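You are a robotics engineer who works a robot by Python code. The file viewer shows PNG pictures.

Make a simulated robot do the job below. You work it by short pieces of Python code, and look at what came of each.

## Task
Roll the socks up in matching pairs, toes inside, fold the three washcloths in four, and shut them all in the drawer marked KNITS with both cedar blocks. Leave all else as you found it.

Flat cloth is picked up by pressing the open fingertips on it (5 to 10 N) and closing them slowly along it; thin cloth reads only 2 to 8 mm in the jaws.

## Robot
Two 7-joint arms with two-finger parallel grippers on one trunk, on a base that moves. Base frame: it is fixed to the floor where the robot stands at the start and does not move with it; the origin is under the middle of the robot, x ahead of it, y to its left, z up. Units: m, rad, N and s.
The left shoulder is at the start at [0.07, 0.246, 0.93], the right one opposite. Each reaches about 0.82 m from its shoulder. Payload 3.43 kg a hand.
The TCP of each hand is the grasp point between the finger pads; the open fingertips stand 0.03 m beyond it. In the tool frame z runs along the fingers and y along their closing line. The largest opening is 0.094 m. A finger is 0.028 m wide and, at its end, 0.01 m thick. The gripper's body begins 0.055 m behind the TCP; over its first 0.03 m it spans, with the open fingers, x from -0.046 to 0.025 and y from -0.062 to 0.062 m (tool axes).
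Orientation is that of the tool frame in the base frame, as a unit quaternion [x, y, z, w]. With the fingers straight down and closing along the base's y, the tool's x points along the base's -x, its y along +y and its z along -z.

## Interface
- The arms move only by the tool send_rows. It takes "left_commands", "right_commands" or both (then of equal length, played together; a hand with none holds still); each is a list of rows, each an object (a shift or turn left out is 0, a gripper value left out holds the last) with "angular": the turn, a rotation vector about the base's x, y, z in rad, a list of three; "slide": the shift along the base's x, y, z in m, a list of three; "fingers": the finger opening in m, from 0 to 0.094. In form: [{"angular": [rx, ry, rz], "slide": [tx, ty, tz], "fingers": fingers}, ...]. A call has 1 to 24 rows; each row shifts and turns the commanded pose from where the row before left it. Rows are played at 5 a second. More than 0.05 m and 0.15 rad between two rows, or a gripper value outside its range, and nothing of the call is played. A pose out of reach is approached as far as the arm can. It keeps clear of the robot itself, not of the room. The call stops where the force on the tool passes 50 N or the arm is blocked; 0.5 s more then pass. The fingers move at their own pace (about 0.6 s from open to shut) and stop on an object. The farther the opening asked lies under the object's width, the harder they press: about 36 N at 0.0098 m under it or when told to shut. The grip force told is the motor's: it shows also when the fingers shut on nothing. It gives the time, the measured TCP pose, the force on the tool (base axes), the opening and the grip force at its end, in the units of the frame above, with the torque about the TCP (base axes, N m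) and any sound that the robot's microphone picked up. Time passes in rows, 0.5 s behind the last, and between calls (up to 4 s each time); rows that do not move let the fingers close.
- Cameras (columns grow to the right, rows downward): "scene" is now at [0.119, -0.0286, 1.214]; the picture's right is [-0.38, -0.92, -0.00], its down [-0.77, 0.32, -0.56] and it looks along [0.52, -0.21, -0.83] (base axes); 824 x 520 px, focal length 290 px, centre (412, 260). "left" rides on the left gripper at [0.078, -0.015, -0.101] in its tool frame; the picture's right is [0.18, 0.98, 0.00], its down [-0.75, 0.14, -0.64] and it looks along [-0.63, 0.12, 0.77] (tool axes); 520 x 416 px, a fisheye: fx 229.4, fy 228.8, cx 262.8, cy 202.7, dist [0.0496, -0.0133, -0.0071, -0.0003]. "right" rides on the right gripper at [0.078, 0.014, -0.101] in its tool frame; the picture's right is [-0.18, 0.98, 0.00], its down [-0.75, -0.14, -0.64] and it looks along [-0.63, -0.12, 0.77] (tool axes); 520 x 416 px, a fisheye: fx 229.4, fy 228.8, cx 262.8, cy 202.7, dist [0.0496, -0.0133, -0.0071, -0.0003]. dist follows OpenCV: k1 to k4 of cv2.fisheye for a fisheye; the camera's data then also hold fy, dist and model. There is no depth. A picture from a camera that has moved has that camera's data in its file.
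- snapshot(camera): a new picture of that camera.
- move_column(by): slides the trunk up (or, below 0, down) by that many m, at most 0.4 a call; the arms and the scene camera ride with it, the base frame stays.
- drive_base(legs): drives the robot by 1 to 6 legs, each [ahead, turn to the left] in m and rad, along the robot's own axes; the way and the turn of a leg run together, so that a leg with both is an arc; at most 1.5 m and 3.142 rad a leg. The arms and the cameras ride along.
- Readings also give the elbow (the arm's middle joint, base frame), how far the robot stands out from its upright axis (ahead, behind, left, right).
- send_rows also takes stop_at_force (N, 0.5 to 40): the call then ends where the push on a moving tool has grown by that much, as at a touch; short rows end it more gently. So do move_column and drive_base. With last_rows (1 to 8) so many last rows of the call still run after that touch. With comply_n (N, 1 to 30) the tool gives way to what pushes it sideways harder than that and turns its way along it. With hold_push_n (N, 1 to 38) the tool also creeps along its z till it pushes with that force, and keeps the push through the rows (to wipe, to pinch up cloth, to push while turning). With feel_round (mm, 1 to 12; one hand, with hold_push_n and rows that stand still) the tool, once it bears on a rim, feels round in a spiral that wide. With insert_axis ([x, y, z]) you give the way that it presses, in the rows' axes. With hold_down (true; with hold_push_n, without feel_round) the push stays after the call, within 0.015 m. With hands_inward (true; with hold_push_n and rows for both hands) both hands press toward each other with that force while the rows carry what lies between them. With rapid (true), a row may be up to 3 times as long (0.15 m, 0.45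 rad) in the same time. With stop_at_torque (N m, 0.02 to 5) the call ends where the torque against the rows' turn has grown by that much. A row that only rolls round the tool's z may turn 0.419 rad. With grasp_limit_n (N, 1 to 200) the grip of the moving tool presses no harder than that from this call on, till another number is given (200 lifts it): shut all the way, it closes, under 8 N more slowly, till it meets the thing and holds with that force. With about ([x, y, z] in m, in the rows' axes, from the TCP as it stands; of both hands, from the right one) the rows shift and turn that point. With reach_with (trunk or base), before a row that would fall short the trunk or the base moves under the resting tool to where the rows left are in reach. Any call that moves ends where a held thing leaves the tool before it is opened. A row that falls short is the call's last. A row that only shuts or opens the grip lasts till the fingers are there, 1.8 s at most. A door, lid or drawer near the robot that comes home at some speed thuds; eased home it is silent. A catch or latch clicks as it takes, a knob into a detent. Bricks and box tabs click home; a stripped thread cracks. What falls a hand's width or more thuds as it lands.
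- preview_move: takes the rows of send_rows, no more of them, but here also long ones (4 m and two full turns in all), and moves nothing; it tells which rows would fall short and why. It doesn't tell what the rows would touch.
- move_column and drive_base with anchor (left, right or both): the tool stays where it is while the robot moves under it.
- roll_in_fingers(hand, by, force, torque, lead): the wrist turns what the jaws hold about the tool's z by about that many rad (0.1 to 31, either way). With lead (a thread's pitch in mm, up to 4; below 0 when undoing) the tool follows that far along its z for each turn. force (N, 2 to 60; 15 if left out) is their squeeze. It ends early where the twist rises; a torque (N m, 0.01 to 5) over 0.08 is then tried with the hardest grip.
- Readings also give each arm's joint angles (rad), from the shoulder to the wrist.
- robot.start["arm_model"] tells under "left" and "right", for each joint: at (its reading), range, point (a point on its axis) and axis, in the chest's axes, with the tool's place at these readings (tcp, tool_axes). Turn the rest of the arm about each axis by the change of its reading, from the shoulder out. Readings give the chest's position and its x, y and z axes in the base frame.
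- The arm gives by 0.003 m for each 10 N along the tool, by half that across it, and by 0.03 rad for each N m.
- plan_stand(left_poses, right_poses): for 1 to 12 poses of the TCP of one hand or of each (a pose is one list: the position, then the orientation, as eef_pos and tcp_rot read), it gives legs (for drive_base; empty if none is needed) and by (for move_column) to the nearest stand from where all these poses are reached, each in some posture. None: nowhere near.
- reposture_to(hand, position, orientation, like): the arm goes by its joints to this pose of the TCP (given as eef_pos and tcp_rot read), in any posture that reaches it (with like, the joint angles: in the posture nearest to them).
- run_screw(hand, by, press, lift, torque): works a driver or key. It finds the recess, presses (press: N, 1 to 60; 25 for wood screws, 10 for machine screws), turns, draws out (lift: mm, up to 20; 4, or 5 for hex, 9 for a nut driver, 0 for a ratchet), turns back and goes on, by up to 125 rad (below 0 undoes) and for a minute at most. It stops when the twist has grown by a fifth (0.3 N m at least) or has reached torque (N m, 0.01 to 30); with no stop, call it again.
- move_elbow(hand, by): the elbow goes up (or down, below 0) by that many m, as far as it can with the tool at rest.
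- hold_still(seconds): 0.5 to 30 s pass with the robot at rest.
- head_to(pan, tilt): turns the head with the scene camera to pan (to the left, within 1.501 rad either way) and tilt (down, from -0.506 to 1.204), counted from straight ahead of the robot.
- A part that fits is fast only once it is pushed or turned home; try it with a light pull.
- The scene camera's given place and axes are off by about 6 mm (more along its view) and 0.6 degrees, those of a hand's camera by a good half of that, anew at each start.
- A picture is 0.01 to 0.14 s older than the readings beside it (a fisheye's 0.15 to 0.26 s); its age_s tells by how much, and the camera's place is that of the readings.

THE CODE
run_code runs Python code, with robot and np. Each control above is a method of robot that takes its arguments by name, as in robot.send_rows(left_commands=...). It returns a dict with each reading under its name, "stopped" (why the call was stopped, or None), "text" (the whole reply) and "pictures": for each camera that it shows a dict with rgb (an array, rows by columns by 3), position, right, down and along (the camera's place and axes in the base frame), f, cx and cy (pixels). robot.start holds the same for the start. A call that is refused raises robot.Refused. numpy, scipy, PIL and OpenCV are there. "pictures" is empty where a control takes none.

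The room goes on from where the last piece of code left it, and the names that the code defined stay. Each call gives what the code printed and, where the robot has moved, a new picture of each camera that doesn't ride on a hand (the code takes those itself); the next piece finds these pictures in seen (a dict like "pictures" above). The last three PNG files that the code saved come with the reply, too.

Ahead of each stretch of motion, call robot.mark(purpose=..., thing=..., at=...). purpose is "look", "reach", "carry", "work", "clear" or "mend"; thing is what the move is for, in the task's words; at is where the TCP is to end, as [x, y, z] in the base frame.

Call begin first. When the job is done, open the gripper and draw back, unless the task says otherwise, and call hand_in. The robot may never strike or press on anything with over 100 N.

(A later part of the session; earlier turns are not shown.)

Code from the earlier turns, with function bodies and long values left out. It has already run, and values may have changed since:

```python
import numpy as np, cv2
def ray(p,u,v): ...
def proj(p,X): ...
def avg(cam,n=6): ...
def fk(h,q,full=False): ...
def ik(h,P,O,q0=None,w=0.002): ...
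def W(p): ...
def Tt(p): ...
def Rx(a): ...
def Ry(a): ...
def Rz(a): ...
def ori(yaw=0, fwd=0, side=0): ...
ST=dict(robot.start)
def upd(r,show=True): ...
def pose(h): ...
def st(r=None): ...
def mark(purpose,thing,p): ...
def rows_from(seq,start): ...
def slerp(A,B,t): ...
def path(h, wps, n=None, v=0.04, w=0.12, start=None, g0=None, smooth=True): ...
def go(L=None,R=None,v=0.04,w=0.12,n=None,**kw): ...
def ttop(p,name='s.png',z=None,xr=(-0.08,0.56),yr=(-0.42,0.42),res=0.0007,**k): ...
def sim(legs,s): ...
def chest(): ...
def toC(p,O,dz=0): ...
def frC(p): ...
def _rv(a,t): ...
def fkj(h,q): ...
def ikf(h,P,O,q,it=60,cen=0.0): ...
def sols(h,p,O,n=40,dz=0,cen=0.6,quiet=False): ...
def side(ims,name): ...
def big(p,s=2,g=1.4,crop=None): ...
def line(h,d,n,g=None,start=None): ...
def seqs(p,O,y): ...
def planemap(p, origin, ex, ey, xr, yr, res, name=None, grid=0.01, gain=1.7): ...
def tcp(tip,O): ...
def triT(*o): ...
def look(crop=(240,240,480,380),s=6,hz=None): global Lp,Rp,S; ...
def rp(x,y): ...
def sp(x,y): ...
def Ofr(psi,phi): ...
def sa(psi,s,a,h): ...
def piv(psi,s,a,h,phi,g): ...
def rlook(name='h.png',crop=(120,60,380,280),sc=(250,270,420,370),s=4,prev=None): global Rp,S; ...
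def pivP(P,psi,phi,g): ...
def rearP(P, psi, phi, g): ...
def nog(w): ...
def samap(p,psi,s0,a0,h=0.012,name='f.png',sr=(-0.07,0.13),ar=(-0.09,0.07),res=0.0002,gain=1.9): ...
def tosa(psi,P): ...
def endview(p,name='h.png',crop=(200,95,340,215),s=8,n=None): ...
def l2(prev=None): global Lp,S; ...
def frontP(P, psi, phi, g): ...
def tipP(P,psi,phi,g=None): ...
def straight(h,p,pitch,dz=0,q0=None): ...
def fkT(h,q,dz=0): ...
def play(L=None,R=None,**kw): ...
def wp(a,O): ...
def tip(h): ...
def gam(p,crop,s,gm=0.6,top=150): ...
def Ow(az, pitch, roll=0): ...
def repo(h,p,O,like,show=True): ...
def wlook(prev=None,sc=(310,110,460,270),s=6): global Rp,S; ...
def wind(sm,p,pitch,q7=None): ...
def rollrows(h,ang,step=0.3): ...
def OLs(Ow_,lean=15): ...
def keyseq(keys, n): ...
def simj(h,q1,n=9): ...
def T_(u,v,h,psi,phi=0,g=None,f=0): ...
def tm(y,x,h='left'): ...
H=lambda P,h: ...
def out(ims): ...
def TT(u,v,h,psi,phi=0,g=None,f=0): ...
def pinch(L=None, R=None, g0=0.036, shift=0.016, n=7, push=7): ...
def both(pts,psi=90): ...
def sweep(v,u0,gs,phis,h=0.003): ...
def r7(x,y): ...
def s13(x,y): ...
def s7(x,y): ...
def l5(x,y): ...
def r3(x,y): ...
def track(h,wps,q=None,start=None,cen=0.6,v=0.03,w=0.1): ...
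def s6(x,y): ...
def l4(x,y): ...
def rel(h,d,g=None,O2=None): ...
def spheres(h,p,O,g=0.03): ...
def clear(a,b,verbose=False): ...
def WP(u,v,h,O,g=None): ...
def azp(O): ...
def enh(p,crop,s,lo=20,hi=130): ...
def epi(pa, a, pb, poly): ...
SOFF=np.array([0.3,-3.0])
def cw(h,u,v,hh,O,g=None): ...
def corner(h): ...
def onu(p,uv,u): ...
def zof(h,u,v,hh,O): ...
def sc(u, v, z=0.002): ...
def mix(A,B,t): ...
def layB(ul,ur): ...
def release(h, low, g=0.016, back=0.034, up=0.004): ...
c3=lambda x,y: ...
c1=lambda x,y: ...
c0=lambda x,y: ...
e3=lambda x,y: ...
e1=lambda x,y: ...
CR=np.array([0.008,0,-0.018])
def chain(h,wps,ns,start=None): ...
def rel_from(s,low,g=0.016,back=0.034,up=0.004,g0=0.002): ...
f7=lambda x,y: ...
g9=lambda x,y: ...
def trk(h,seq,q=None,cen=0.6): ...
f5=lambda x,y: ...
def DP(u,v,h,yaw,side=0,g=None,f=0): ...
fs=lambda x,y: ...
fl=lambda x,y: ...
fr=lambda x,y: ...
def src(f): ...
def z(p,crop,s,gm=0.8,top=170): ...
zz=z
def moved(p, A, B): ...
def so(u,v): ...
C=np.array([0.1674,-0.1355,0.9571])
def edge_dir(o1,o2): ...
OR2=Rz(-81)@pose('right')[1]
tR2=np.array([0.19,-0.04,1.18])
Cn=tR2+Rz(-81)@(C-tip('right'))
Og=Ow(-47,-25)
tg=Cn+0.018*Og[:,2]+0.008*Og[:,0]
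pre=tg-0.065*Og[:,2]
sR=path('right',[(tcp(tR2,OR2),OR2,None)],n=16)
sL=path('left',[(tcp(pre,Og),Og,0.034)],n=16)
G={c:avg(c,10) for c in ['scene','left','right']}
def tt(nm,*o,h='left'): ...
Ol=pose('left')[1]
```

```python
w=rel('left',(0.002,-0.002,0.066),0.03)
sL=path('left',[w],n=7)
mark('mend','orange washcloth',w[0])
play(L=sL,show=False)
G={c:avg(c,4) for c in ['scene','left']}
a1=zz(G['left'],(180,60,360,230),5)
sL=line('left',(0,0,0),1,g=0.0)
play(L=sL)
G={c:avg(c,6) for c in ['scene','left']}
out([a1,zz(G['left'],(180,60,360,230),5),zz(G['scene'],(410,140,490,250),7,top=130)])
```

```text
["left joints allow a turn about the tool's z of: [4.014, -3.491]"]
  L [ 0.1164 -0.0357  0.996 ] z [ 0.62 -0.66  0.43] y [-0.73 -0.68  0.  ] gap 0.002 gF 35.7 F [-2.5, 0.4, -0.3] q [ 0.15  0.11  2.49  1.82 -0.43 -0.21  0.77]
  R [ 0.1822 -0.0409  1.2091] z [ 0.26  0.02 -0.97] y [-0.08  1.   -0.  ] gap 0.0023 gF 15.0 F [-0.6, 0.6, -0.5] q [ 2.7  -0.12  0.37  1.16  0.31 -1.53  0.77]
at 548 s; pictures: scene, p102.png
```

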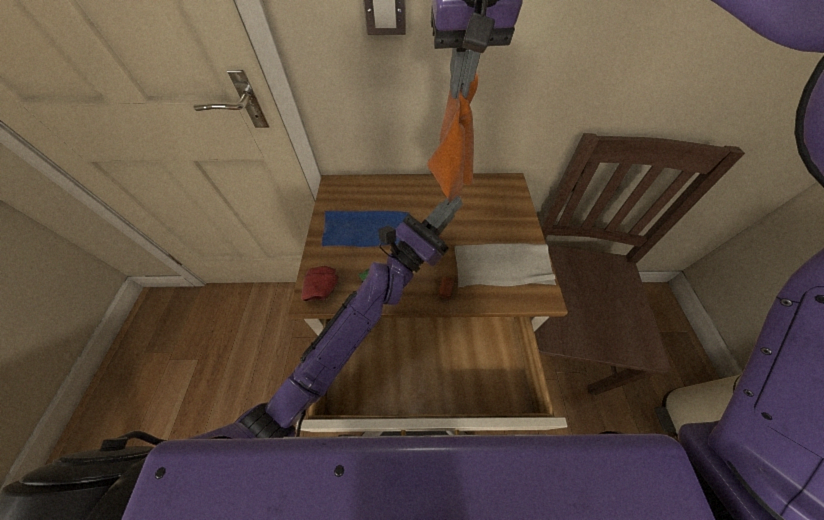

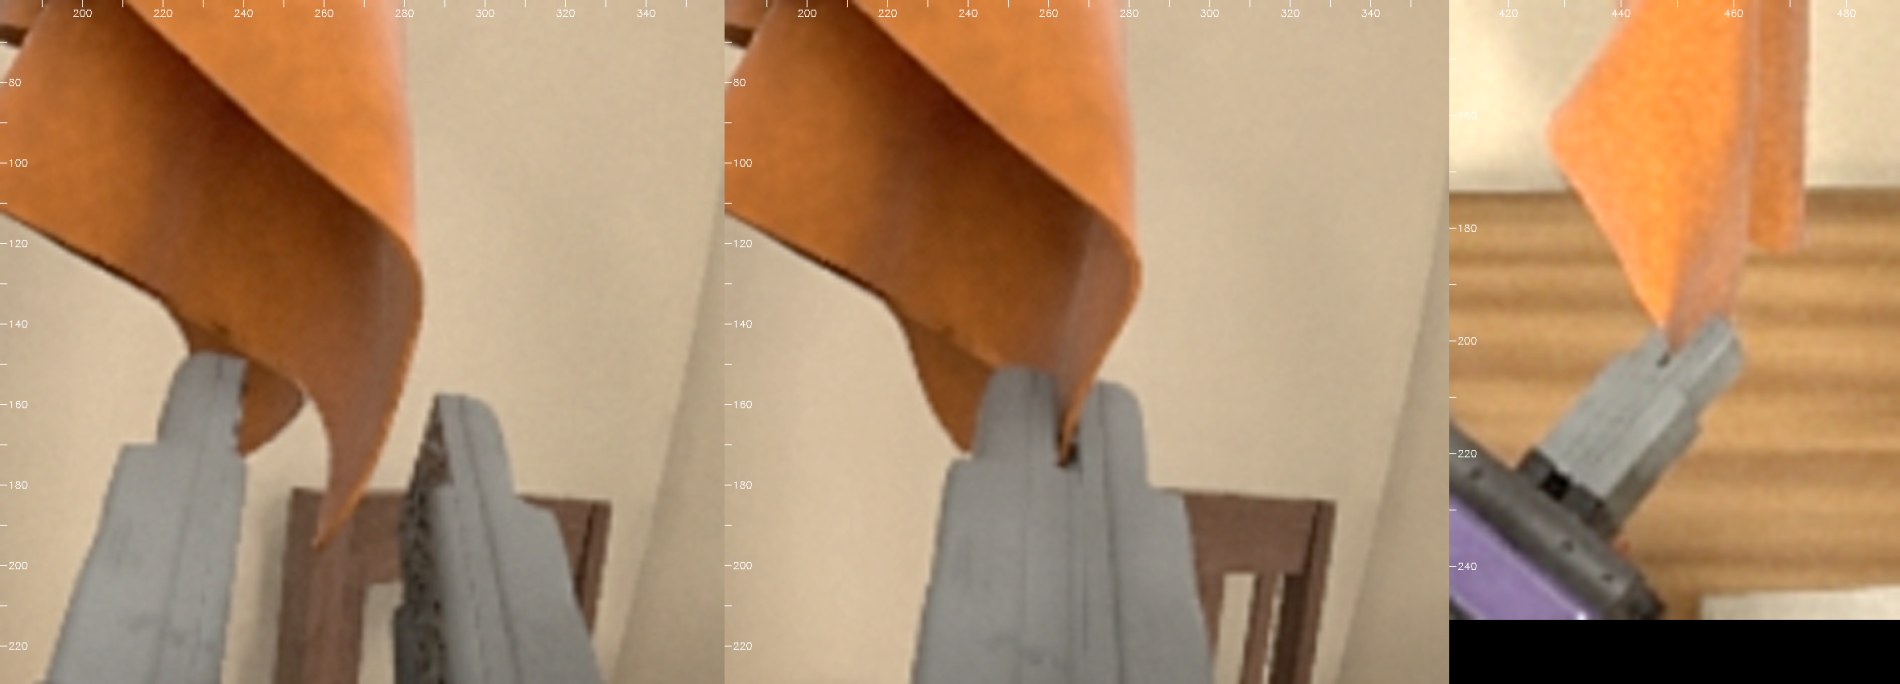

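```python
CL=np.array([-0.008,0,-0.018]); print(CL,CR)
O1=Ow(-40,20)
sL1=chain('left',[(tcp([0.14,-0.03,1.05],Ow(-42,-2)),Ow(-42,-2),None),(tcp([0.145,0.0,1.10],O1),O1,None)],[5,5])
OR3=ori(25,30)
sR1=chain('right',[(tcp([0.205,-0.10,1.16],ori(12,22)),ori(12,22),None),(tcp([0.21,-0.14,1.11],OR3),OR3,None)],[5,5])
print([round(float(np.linalg.norm((a[0]+0.03*a[1][:,2])-(b[0]+0.03*b[1][:,2]))),3) for a,b in zip(sL1,sR1)])
hang=TT(0.145,0.03,0.41,150)
sL2=chain('left',[sL1[-1],hang],[3,16],start=sL1[-1])
ORw=ori(58,84)
sR2=chain('right',[(sR1[-1][0],OR3,0.03),(sR1[-1][0]-0.035*OR3[:,2]+np.array([0,-0.02,0]),OR3,0.03),(tcp([0.09,-0.15,0.99],ORw),ORw,0.03)],[2,3,14],start=sR1[-1])
_=clear(sL1+sL2,sR1+sR2)
print(play(L=(sL1+sL2)[:24],R=(sR1+sR2)[:24],preview=True)['text'])
print(trk('left',sL1+sL2,cen=0.1)[:4]); print(trk('right',sR1+sR2,cen=0.1)[:4])
```

```text
[-0.008  0.    -0.018] [ 0.008  0.    -0.018]
[0.169, 0.159, 0.152, 0.147, 0.146, 0.139, 0.137, 0.138, 0.145, 0.155]
min gap 0.108  ik err 0.0000  low L 0.031 R 0.130  umax 0.255 [ 2.26 -0.01  1.21  0.85  1.52  2.22 -0.5 ] [ 1.68  1.57  1.1   2.18  0.35 -0.48 -1.97]
every row is in reach
every row is in reach
(np.float64(7.770645384920752e-09), np.float64(0.12941933834888797), np.float64(0.20006569213028158), array([ 2.21089016,  0.00429575,  1.30240772,  0.85164241,  1.39572388,
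        2.27532757, -0.50771025]))
(np.float64(1.796927912533726e-08), np.float64(0.25856458308272723), np.float64(0.4694098640327179), array([ 1.90243987,  1.5748645 ,  0.87234016,  2.18036387,  0.34373906,
       -0.48030759, -1.96471313]))
at 548 s; pictures: scene
```

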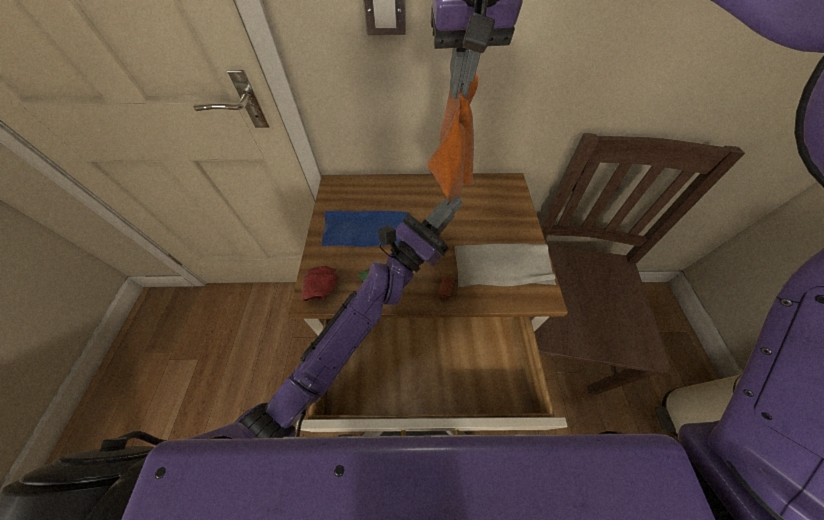

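```python
O1=Ow(-38,28)
sL1=chain('left',[(tcp([0.14,-0.03,1.06],Ow(-41,0)),Ow(-41,0),None),(tcp([0.145,0.0,1.145],O1),O1,None)],[6,6])
sR1=chain('right',[(tcp([0.205,-0.10,1.17],ori(12,22)),ori(12,22),None),(tcp([0.20,-0.145,1.12],OR3),OR3,None)],[6,6])
print([round(float(np.linalg.norm((a[0]+0.03*a[1][:,2])-(b[0]+0.03*b[1][:,2]))),3) for a,b in zip(sL1,sR1)])
_=clear(sL1,sR1)
mark('mend','orange washcloth',sL1[-1][0])
play(L=sL1,R=sR1)
sL2=chain('left',[sL1[-1],hang],[3,16],start=sL1[-1])
sR2=chain('right',[(sR1[-1][0],OR3,0.03),(sR1[-1][0]-0.035*OR3[:,2]+np.array([0,-0.02,0]),OR3,0.03),(tcp([0.09,-0.15,0.99],ORw),ORw,0.03)],[2,3,14],start=sR1[-1])
print(play(L=sL2,R=sR2,preview=True)['text'])
```

```text
[0.171, 0.162, 0.155, 0.15, 0.147, 0.146, 0.136, 0.13, 0.13, 0.134, 0.144, 0.157]
min gap 0.096  ik err 0.0000  low L 0.030 R 0.410  umax 0.219 [2.06 0.68 1.44 2.06 0.86 0.95 0.81] [ 2.1   0.86  1.42  1.67 -0.95 -1.54  0.85]
["left joints allow a turn about the tool's z of: [6.283, -3.142]", "right joints allow a turn about the tool's z of: [3.491, -3.84]"]
  L [0.1246 0.0162 1.1594] z [ 0.69 -0.55 -0.47] y [-0.62 -0.78 -0.  ] gap 0.002 gF 36.2 F [-0.9, -0.4, -0.2] q [1.32 0.52 2.19 2.05 0.42 1.52 0.26]
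  R [ 0.1865 -0.1518  1.1461] z [ 0.45  0.21 -0.87] y [-0.42  0.91  0.  ] gap 0.0026 gF 16.0 F [-0.2, 1.7, 0.6] q [ 2.83  0.3   0.3   1.67 -0.07 -0.87  0.07]
every row is in reach
every row is in reach
at 551 s; pictures: scene
```

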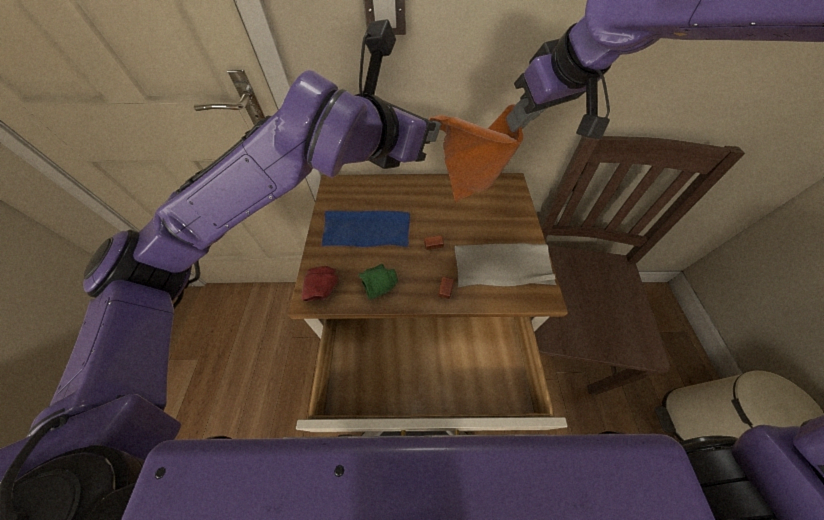

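```python
mark('mend','orange washcloth',sR2[-1][0])
play(L=sL2,R=sR2)
G={c:avg(c,10) for c in ['scene','left','right']}
out([zz(G['scene'],(370,60,500,260),5,top=130),zz(G['right'],(130,0,390,300),3.3),zz(G['left'],(170,0,370,240),4)])
```

```text
["left joints allow a turn about the tool's z of: [2.443, -3.84]", "right joints allow a turn about the tool's z of: [4.887, -2.269]"]
  L [0.1442 0.031  1.2011] z [ 0.01  0.   -1.  ] y [-0.5  -0.87 -0.  ] gap 0.002 gF 36.1 F [-0.6, 0.1, 0.2] q [ 2.05  0.03  1.64  0.87  0.91  2.51 -0.59]
  R [ 0.0741 -0.1747  0.9929] z [ 0.53  0.84 -0.1 ] y [-0.85  0.53 -0.  ] gap 0.0296 gF 0.0 F [-0.3, 1.2, -0.6] q [ 2.8   1.83  0.07  2.19 -0.31 -0.5  -1.41]
at 560 s; pictures: scene, p103.png
```

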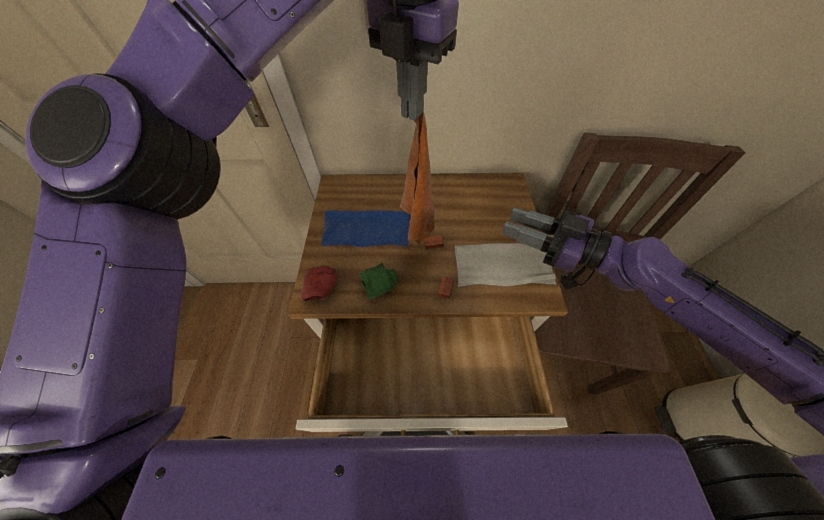

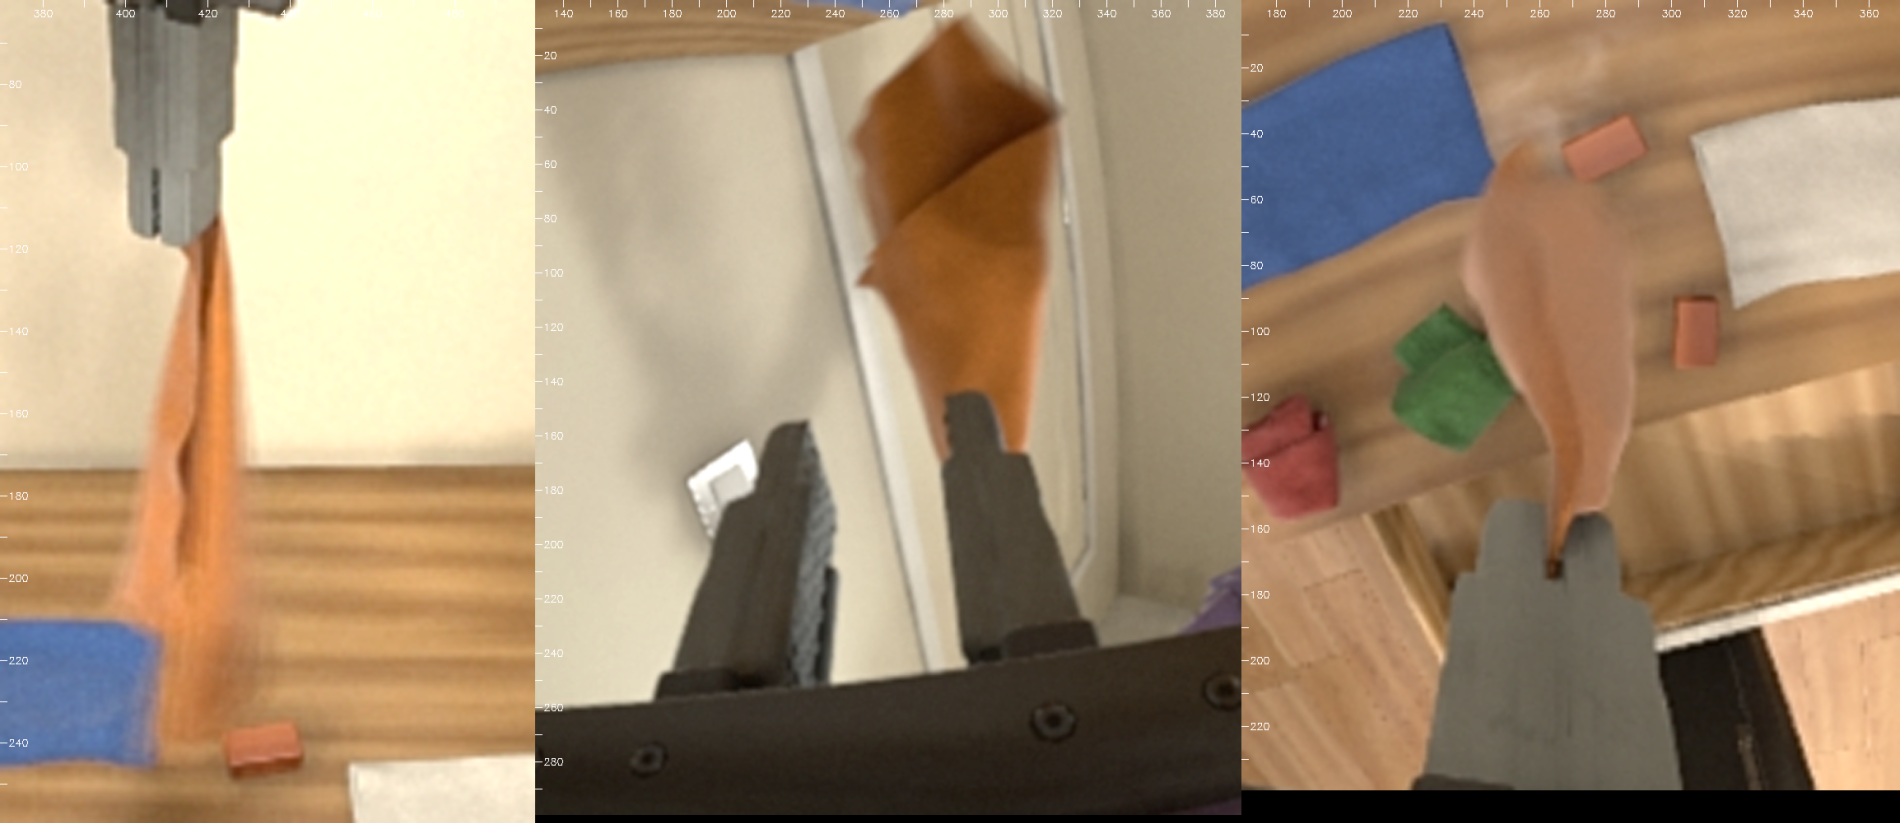

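```python
G={c:avg(c,10) for c in ['scene','left','right']}
out([zz(G['scene'],(380,100,460,260),6,top=130),zz(G['right'],(220,0,350,170),6,top=120),zz(G['left'],(210,20,320,180),6)])
```

```text
at 562 s; pictures: p104.png
```

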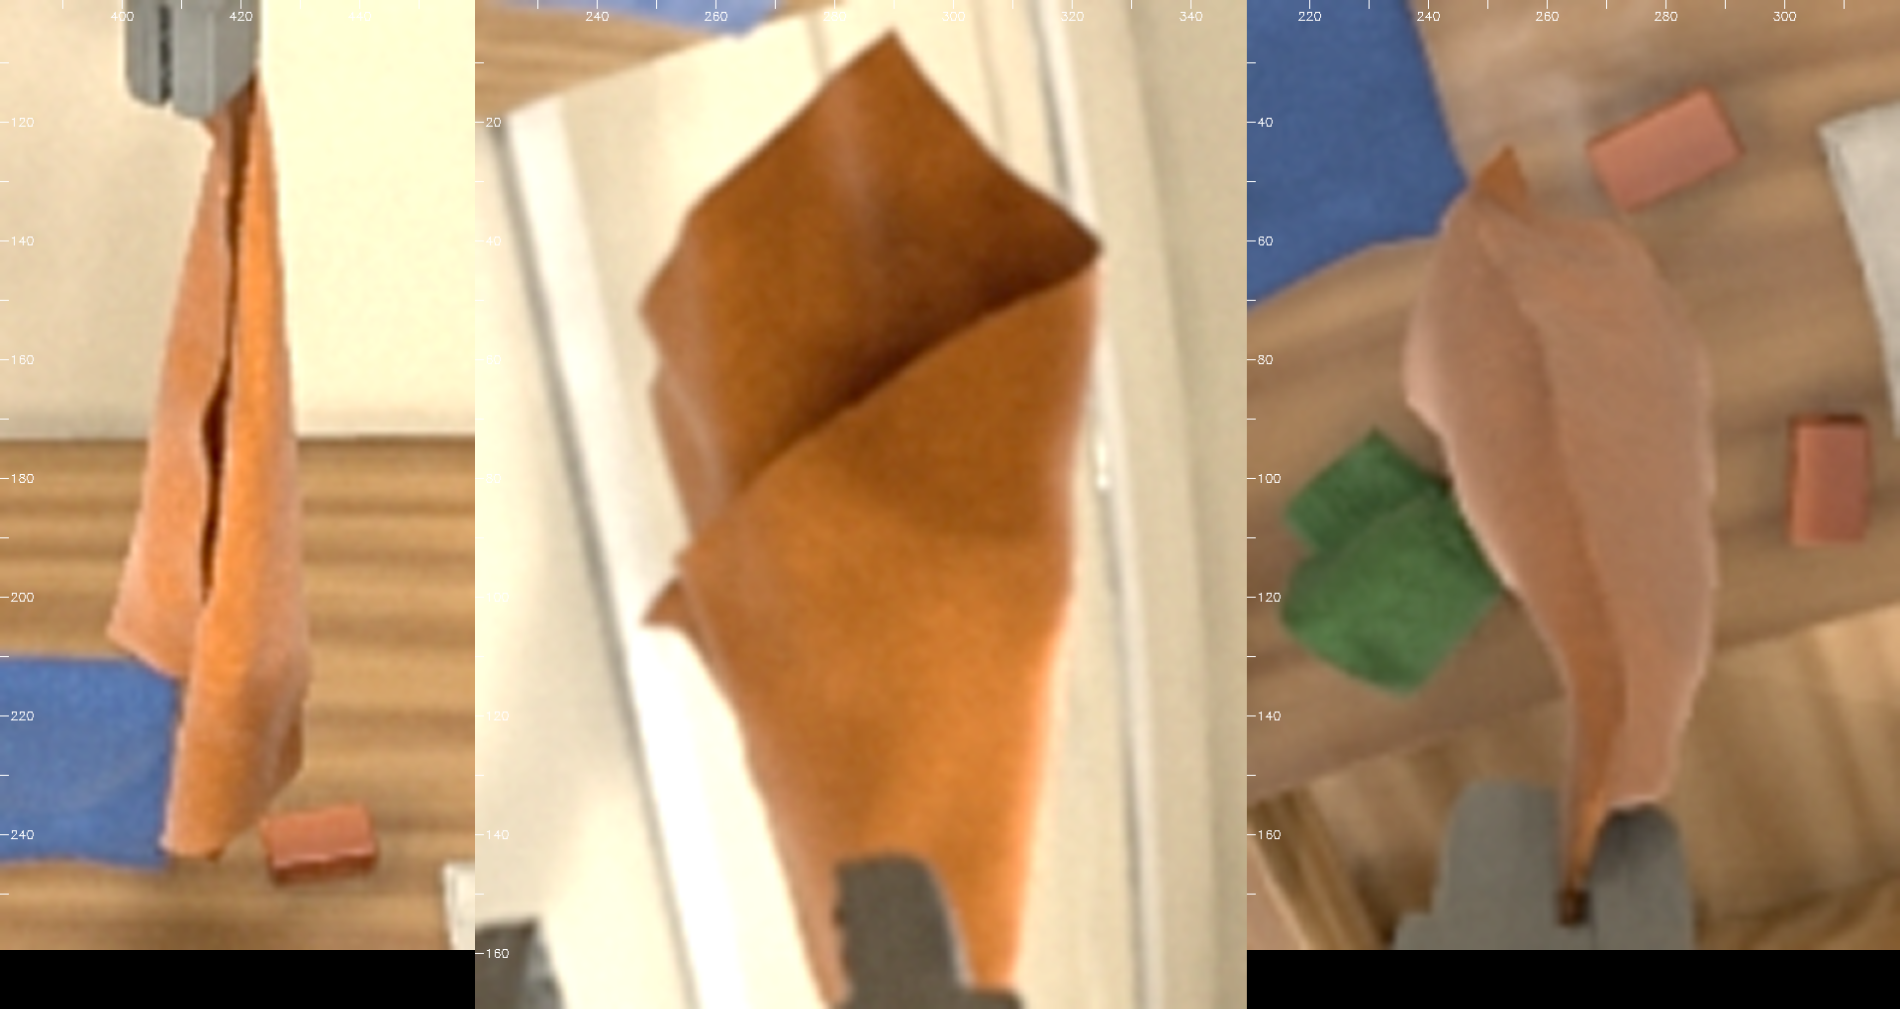

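```python
for nm,pr in [('front',(253,93.5)),('back',(247,104)),('low',(290,5)),('s1',(247,51)),('s2',(325,41))]:
    print(nm)
    o,d=ray(G['right'],*pr)[:2]
    for t in (0.28,0.31,0.34,0.37,0.40):
        X=o+d*t; print('  ',Tt(X).round(3),'d %.3f'%np.linalg.norm(Tt(X)-tip('left')),proj(G['left'],X).round(0),(proj(G['scene'],X)-SOFF).round(0))
```

```text
front
   [ 0.172 -0.036  0.957] d 0.226 [302.  64.] [444. 202.]
   [ 0.19  -0.012  0.96 ] d 0.220 [282.  57.] [433. 195.]
   [0.208 0.012 0.963] d 0.218 [262.  50.] [422. 188.]
   [0.225 0.036 0.967] d 0.220 [240.  44.] [411. 182.]
   [0.243 0.06  0.97 ] d 0.226 [219.  39.] [400. 175.]
back
   [ 0.178 -0.042  0.968] d 0.219 [307.  59.] [448. 197.]
   [ 0.197 -0.019  0.972] d 0.212 [287.  51.] [436. 189.]
   [0.215 0.004 0.976] d 0.209 [266.  43.] [425. 181.]
   [0.234 0.027 0.981] d 0.210 [243.  36.] [415. 174.]
   [0.253 0.05  0.985] d 0.216 [221.  29.] [404. 167.]
low
   [ 0.119 -0.011  0.863] d 0.312 [289.  89.] [431. 248.]
   [0.131 0.016 0.856] d 0.316 [274.  87.] [419. 246.]
   [0.143 0.043 0.849] d 0.322 [258.  85.] [408. 243.]
   [0.155 0.069 0.842] d 0.331 [243.  83.] [397. 241.]
   [0.168 0.096 0.835] d 0.343 [229.  81.] [387. 239.]
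s1
   [ 0.17  -0.033  0.906] d 0.273 [296.  62.] [441. 219.]
   [ 0.188 -0.009  0.904] d 0.273 [278.  56.] [430. 214.]
   [0.205 0.015 0.902] d 0.276 [261.  51.] [419. 209.]
   [0.223 0.039 0.9  ] d 0.282 [243.  46.] [409. 204.]
   [0.241 0.063 0.898] d 0.291 [225.  41.] [399. 199.]
s2
   [0.093 0.007 0.908] d 0.269 [286. 111.] [424. 246.]
   [0.102 0.035 0.906] d 0.269 [269. 111.] [411. 243.]
   [0.112 0.064 0.904] d 0.271 [252. 111.] [398. 240.]
   [0.121 0.092 0.902] d 0.277 [235. 111.] [385. 237.]
   [0.13  0.121 0.9  ] d 0.286 [219. 111.] [373. 234.]
at 562 s; pictures: none, as the robot has not moved
```

```python
wl=TT(0.145,0.03,0.41,55)
ORw=ori(74,86)
wr=(tcp([0.108,-0.115,0.965],ORw),ORw,0.024)
sL=path('left',[wl],n=22); sR=path('right',[wr],n=22)
_=clear(sL,sR)
print(play(L=sL,R=sR,preview=True)['text'])
mark('mend','orange washcloth',wr[0])
play(L=sL,R=sR)
```

```text
min gap 0.236  ik err 0.1211  low L 0.465 R 0.089  umax 0.252 [ 2.26 -0.02  1.19  0.85  1.54  2.22 -2.16] [ 2.97  2.41 -0.07  1.94 -0.72 -1.22 -0.86]
right hand would fall short: row 6 (row 6: joint 1 at its end (1 is at the shoulder); short by 0.003 m and 0.017 rad; another posture of the arm reaches the last pose; with reach_with the robot looks for a place from which the rows are in reach)
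right hand would fall short: row 6 (row 6: joint 1 at its end (1 is at the shoulder); short by 0.003 m and 0.017 rad; another posture of the arm reaches the last pose; with reach_with the robot looks for a place from which the rows are in reach)
['right hand out of reach, approached as far as the arm can: row 6 (row 6: joint 1 at its end (1 is at the shoulder); short by 0.003 m and 0.017 rad)', "left joints allow a turn about the tool's z of: [1.92, -4.189]", "right joints allow a turn about the tool's z of: [4.363, -2.094]"]
  L [0.1444 0.0308 1.2008] z [ 0.01  0.   -1.  ] y [-0.82 -0.57 -0.01] gap 0.002 gF 36.3 F [-0.5, 0.1, 0.2] q [ 2.07  0.03  1.59  0.87  0.98  2.46 -1.  ]
  R [ 0.0795 -0.1695  0.9858] z [ 0.49  0.87 -0.1 ] y [-0.87  0.49  0.  ] gap 0.0296 gF 0.1 F [-0.6, 0.9, -0.9] q [ 2.96  2.09  0.02  2.13 -0.69 -0.73 -1.03]
Traceback (most recent call last):
  File "code260", line 8, in <module>
    play(L=sL,R=sR)
    ~~~~^^^^^^^^^^^
  File "code60", line 7, in play
    raise RuntimeError('move fell short')
RuntimeError: move fell short
at 564 s; pictures: scene
```

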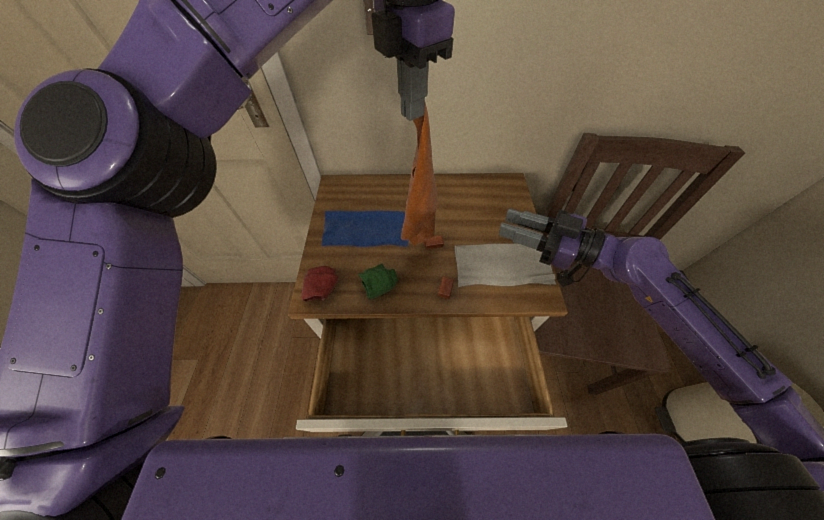

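```python
G={c:avg(c,10) for c in ['scene','left','right']}
out([zz(G['scene'],(390,150,480,260),7,top=130),zz(G['right'],(200,20,330,190),6,top=120),zz(G['left'],(210,20,320,180),5)])
```

```text
at 565 s; pictures: p105.png
```

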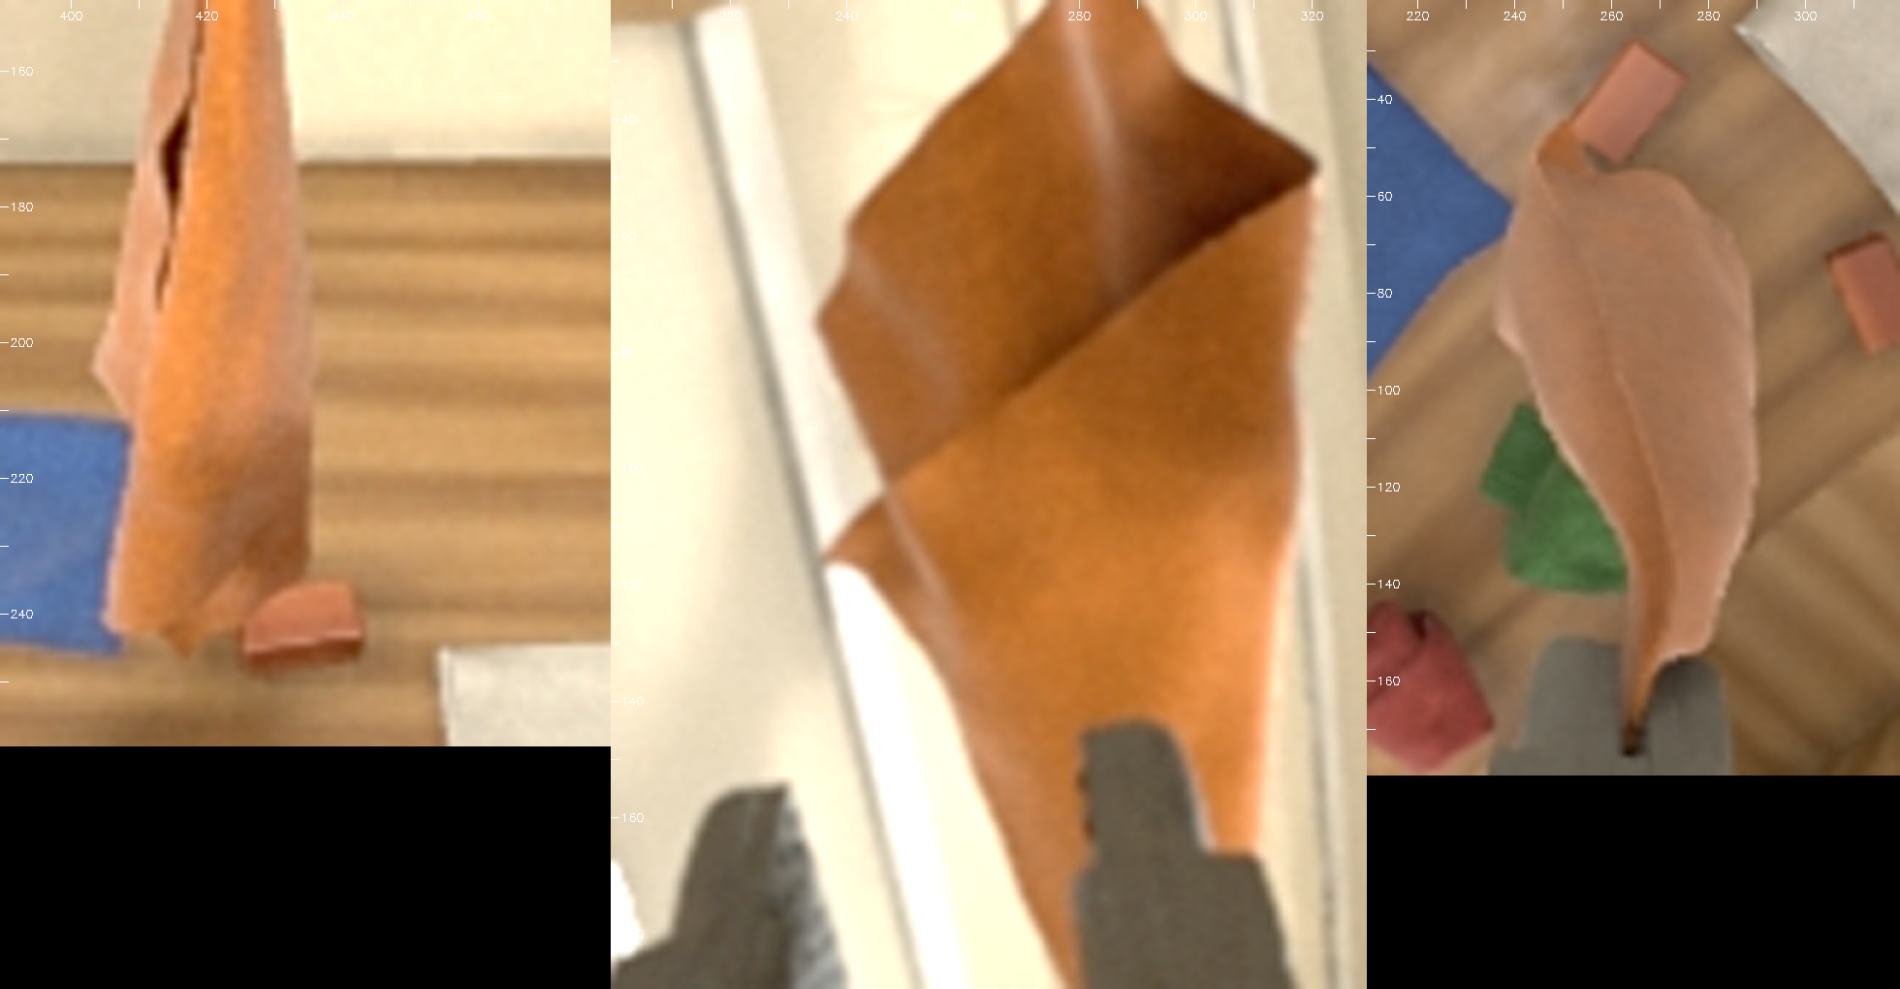

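```python
def pv(L=None,R=None):
    import io,contextlib
    with contextlib.redirect_stdout(io.StringIO()):
        n=len(L or R)
        if n>24:
            idx=np.unique(np.linspace(0,n-1,24).round().astype(int))
            L=[L[i] for i in idx] if L else None; R=[R[i] for i in idx] if R else None
        return play(L=L,R=R,preview=True)['text']
def run(L=None,R=None,**kw):
    t=pv(L,R)
    if 'every row is in reach' not in t: raise RuntimeError('not played: '+t)
    return play(L=L,R=R,**kw)
tt('A',(G['left'],252,44),(G['right'],236.5,115.5),h='right')
tt('b1',(G['left'],256,55),(G['right'],246,104),h='right')
print(Tt(np.array(ST['right_elbow'])))
for az,fw,pt in [(58,86,(0.125,-0.02,0.985)),(50,86,(0.115,-0.015,0.985)),(66,86,(0.135,-0.025,0.985)),(58,78,(0.125,-0.02,0.985)),(74,80,(0.145,-0.03,0.985))]:
    O=ori(az,fw); pt=np.array(pt)
    s=chain('right',[(tcp(pt-0.07*O[:,2],O),O,0.024),(tcp(pt,O),O,0.024)],[10,5])
    print(az,fw,pv(R=s)[:150])
```

```text
A [ 0.2095 -0.0119  0.9788] [0.0022, 0.0022] from other tip 0.207 tool [-0.013 -0.036  0.171]
b1 [ 0.1953 -0.0043  0.966 ] [0.0024, 0.0024] from other tip 0.214 tool [-0.001 -0.02   0.172]
[-0.32227583 -0.46302326  0.98      ]
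58 86 right hand would fall short: row 2, 4, 6, 11, 12, 13, 14, 15 (row 2: joint 1 at its end (1 is at the shoulder); short by 0.008 m and 0.0 rad; another 
50 86 right hand would fall short: row 12, 13, 14, 15 (row 12: joint 1, 2 at its end (1 is at the shoulder); short by 0.013 m and 0.0 rad; another posture o
66 86 right hand would fall short: row 1, 2, 3, 4, 5, 6, 7, 8, 9, 10, 11, 12, 13, 14, 15 (row 1: joint 1 at its end (1 is at the shoulder); short by 0.005 m
58 78 right hand would fall short: row 1, 2, 3, 4, 5, 6, 7, 8, 9, 10, 11, 12, 13, 14, 15 (row 1: joint 1 at its end (1 is at the shoulder); short by 0.003 m
74 80 right hand would fall short: row 1, 2, 3, 4, 5, 6, 7, 8, 9, 10, 11, 12, 13, 14, 15 (row 1: joint 1 at its end (1 is at the shoulder); short by 0.006 m
at 565 s; pictures: scene
```

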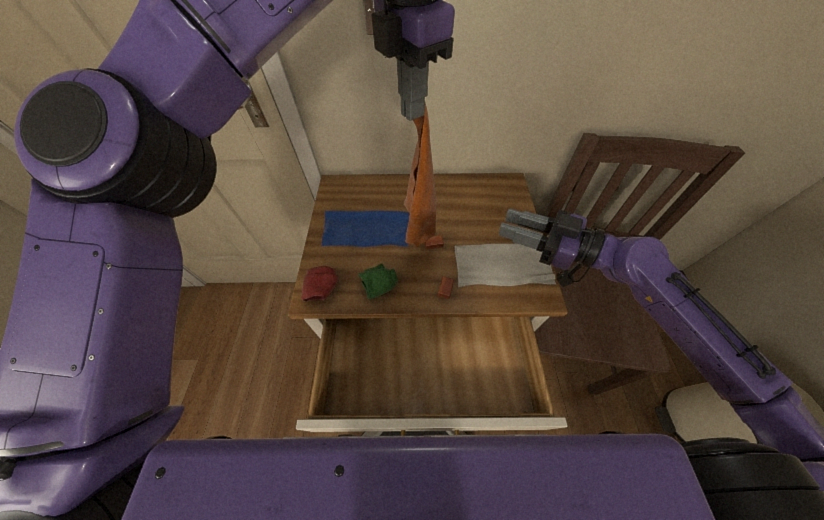

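```python
O=ori(66,86); pt=np.array([0.121,-0.024,0.987]); pre=pt-0.085*O[:,2]
import io,contextlib
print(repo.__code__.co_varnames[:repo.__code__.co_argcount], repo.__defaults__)
S_=sols('right',tcp(pre,O),O,n=40)
q=np.array([1.9,1.57,0.87,2.18,0.34,-0.48,-1.96])
s=chain('right',[(tcp(pre,O),O,0.024),(tcp(pt,O),O,0.024)],[2,5],start=(tcp(pre,O),O,0.024))
for cen in (0.6,0.1):
    r=trk('right',s[:2],q=q,cen=cen); print(np.round(r[:3],3),r[3].round(2),r[4][-1].round(2))
    r2=trk('right',s[2:],q=r[3],cen=cen); print(np.round(r2[:3],3),r2[3].round(2),r2[4][-1].round(2))
```

```text
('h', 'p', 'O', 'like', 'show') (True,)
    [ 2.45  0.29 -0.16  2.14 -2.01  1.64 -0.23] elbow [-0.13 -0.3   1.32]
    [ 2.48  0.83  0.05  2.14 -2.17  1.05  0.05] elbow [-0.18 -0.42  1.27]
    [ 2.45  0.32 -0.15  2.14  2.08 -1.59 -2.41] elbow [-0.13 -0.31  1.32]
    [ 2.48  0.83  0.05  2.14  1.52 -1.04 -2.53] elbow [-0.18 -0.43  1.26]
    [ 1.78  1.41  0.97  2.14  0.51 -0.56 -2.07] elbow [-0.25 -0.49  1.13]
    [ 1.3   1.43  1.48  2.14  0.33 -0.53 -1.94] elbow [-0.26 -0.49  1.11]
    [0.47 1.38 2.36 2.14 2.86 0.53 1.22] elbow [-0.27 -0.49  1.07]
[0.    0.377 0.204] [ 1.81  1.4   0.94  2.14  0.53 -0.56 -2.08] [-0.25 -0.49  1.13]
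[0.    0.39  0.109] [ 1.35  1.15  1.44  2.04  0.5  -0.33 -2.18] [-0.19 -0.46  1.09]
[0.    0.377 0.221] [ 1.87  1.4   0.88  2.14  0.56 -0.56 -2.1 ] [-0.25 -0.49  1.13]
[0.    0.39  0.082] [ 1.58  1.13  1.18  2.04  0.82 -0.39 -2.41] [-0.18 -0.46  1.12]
at 565 s; pictures: none, as the robot has not moved
```

```python
wl=TT(0.145,0.03,0.41,44)
sL=path('left',[wl],n=18)
mark('mend','orange washcloth',wl[0])
run(L=sL,show=False)
mark('mend','orange washcloth',tcp(pre,O))
r=repo('right',tcp(pre,O),O,[1.78,1.41,0.97,2.14,0.51,-0.56,-2.07])
G={c:avg(c,10) for c in ['scene','left','right']}
out([zz(G['scene'],(390,150,480,260),7,top=130),zz(G['right'],(200,20,330,190),6,top=120),zz(G['left'],(210,20,320,180),5)])
```

```text
L [0.1445 0.0307 1.2012] z [ 0.  0. -1.] y [-0.7   0.72 -0.  ] gap 0.002 gF 35.4 F [-0.6, -0.5, 0.9] q [ 2.14  0.02  1.46  0.86  1.17  2.38 -2.39]
  R [ 0.0744 -0.1291  0.9953] z [ 0.4   0.91 -0.07] y [-0.91  0.4  -0.  ] gap 0.0296 gF 0.0 F [-0.1, 0.3, -1.2] q [ 1.83  1.4   0.93  2.13  0.53 -0.56 -2.08]
at 572 s; pictures: scene, p106.png
```

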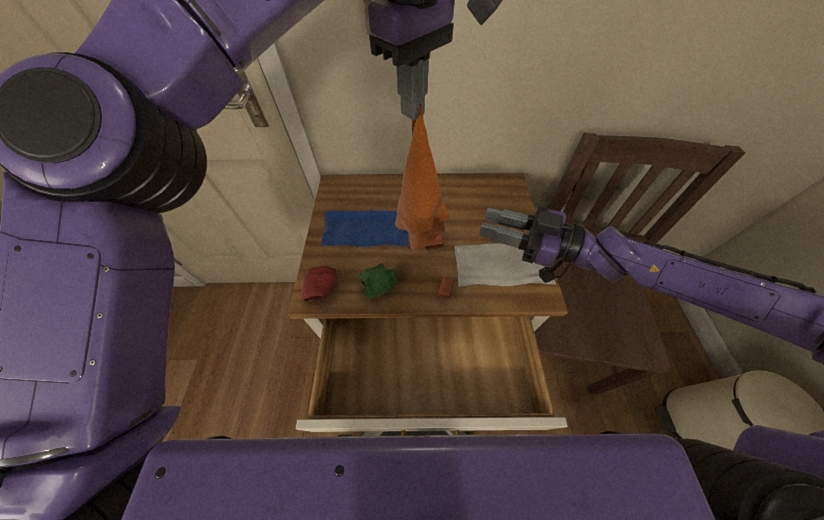

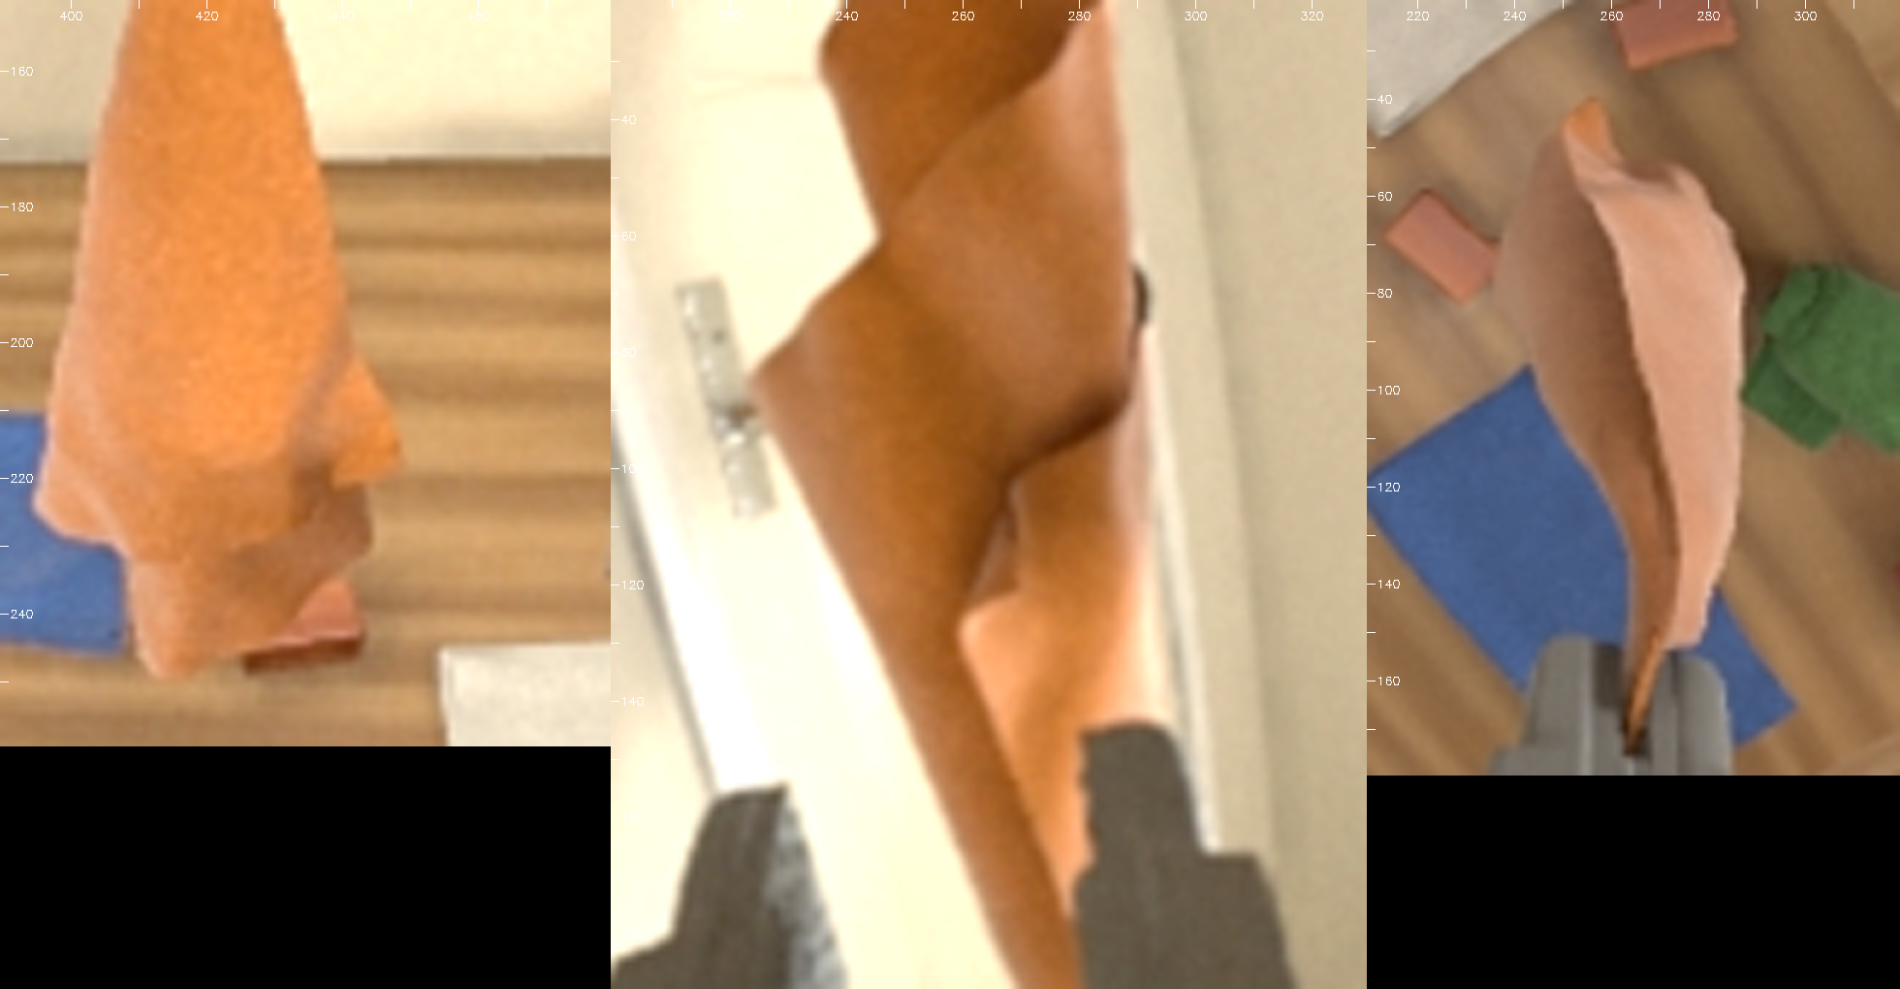

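```python
G={c:avg(c,10) for c in ['scene','left','right']}
out([zz(G['scene'],(420,185,460,240),14,top=130),zz(G['right'],(240,75,305,185),8,top=170),zz(G['left'],(240,30,290,90),12)])
tt('A',(G['left'],256,40),(G['scene'],*so(448.5,217)),h='right')
tt('A',(G['right'],260,126),(G['scene'],*so(448.5,217)),h='right')
tt('A',(G['right'],260,126),(G['left'],256,40),h='right')
```

```text
A [ 0.1064 -0.0377  0.9845] [0.0001, 0.0001] from other tip 0.202 tool [0.004 0.008 0.067]
A [ 0.1125 -0.0404  0.9821] [0.0036, 0.0036] from other tip 0.205 tool [0.006 0.001 0.067]
A [ 0.1106 -0.0399  0.9842] [0.0047, 0.0047] from other tip 0.203 tool [0.004 0.003 0.067]
at 572 s; pictures: p107.png
```

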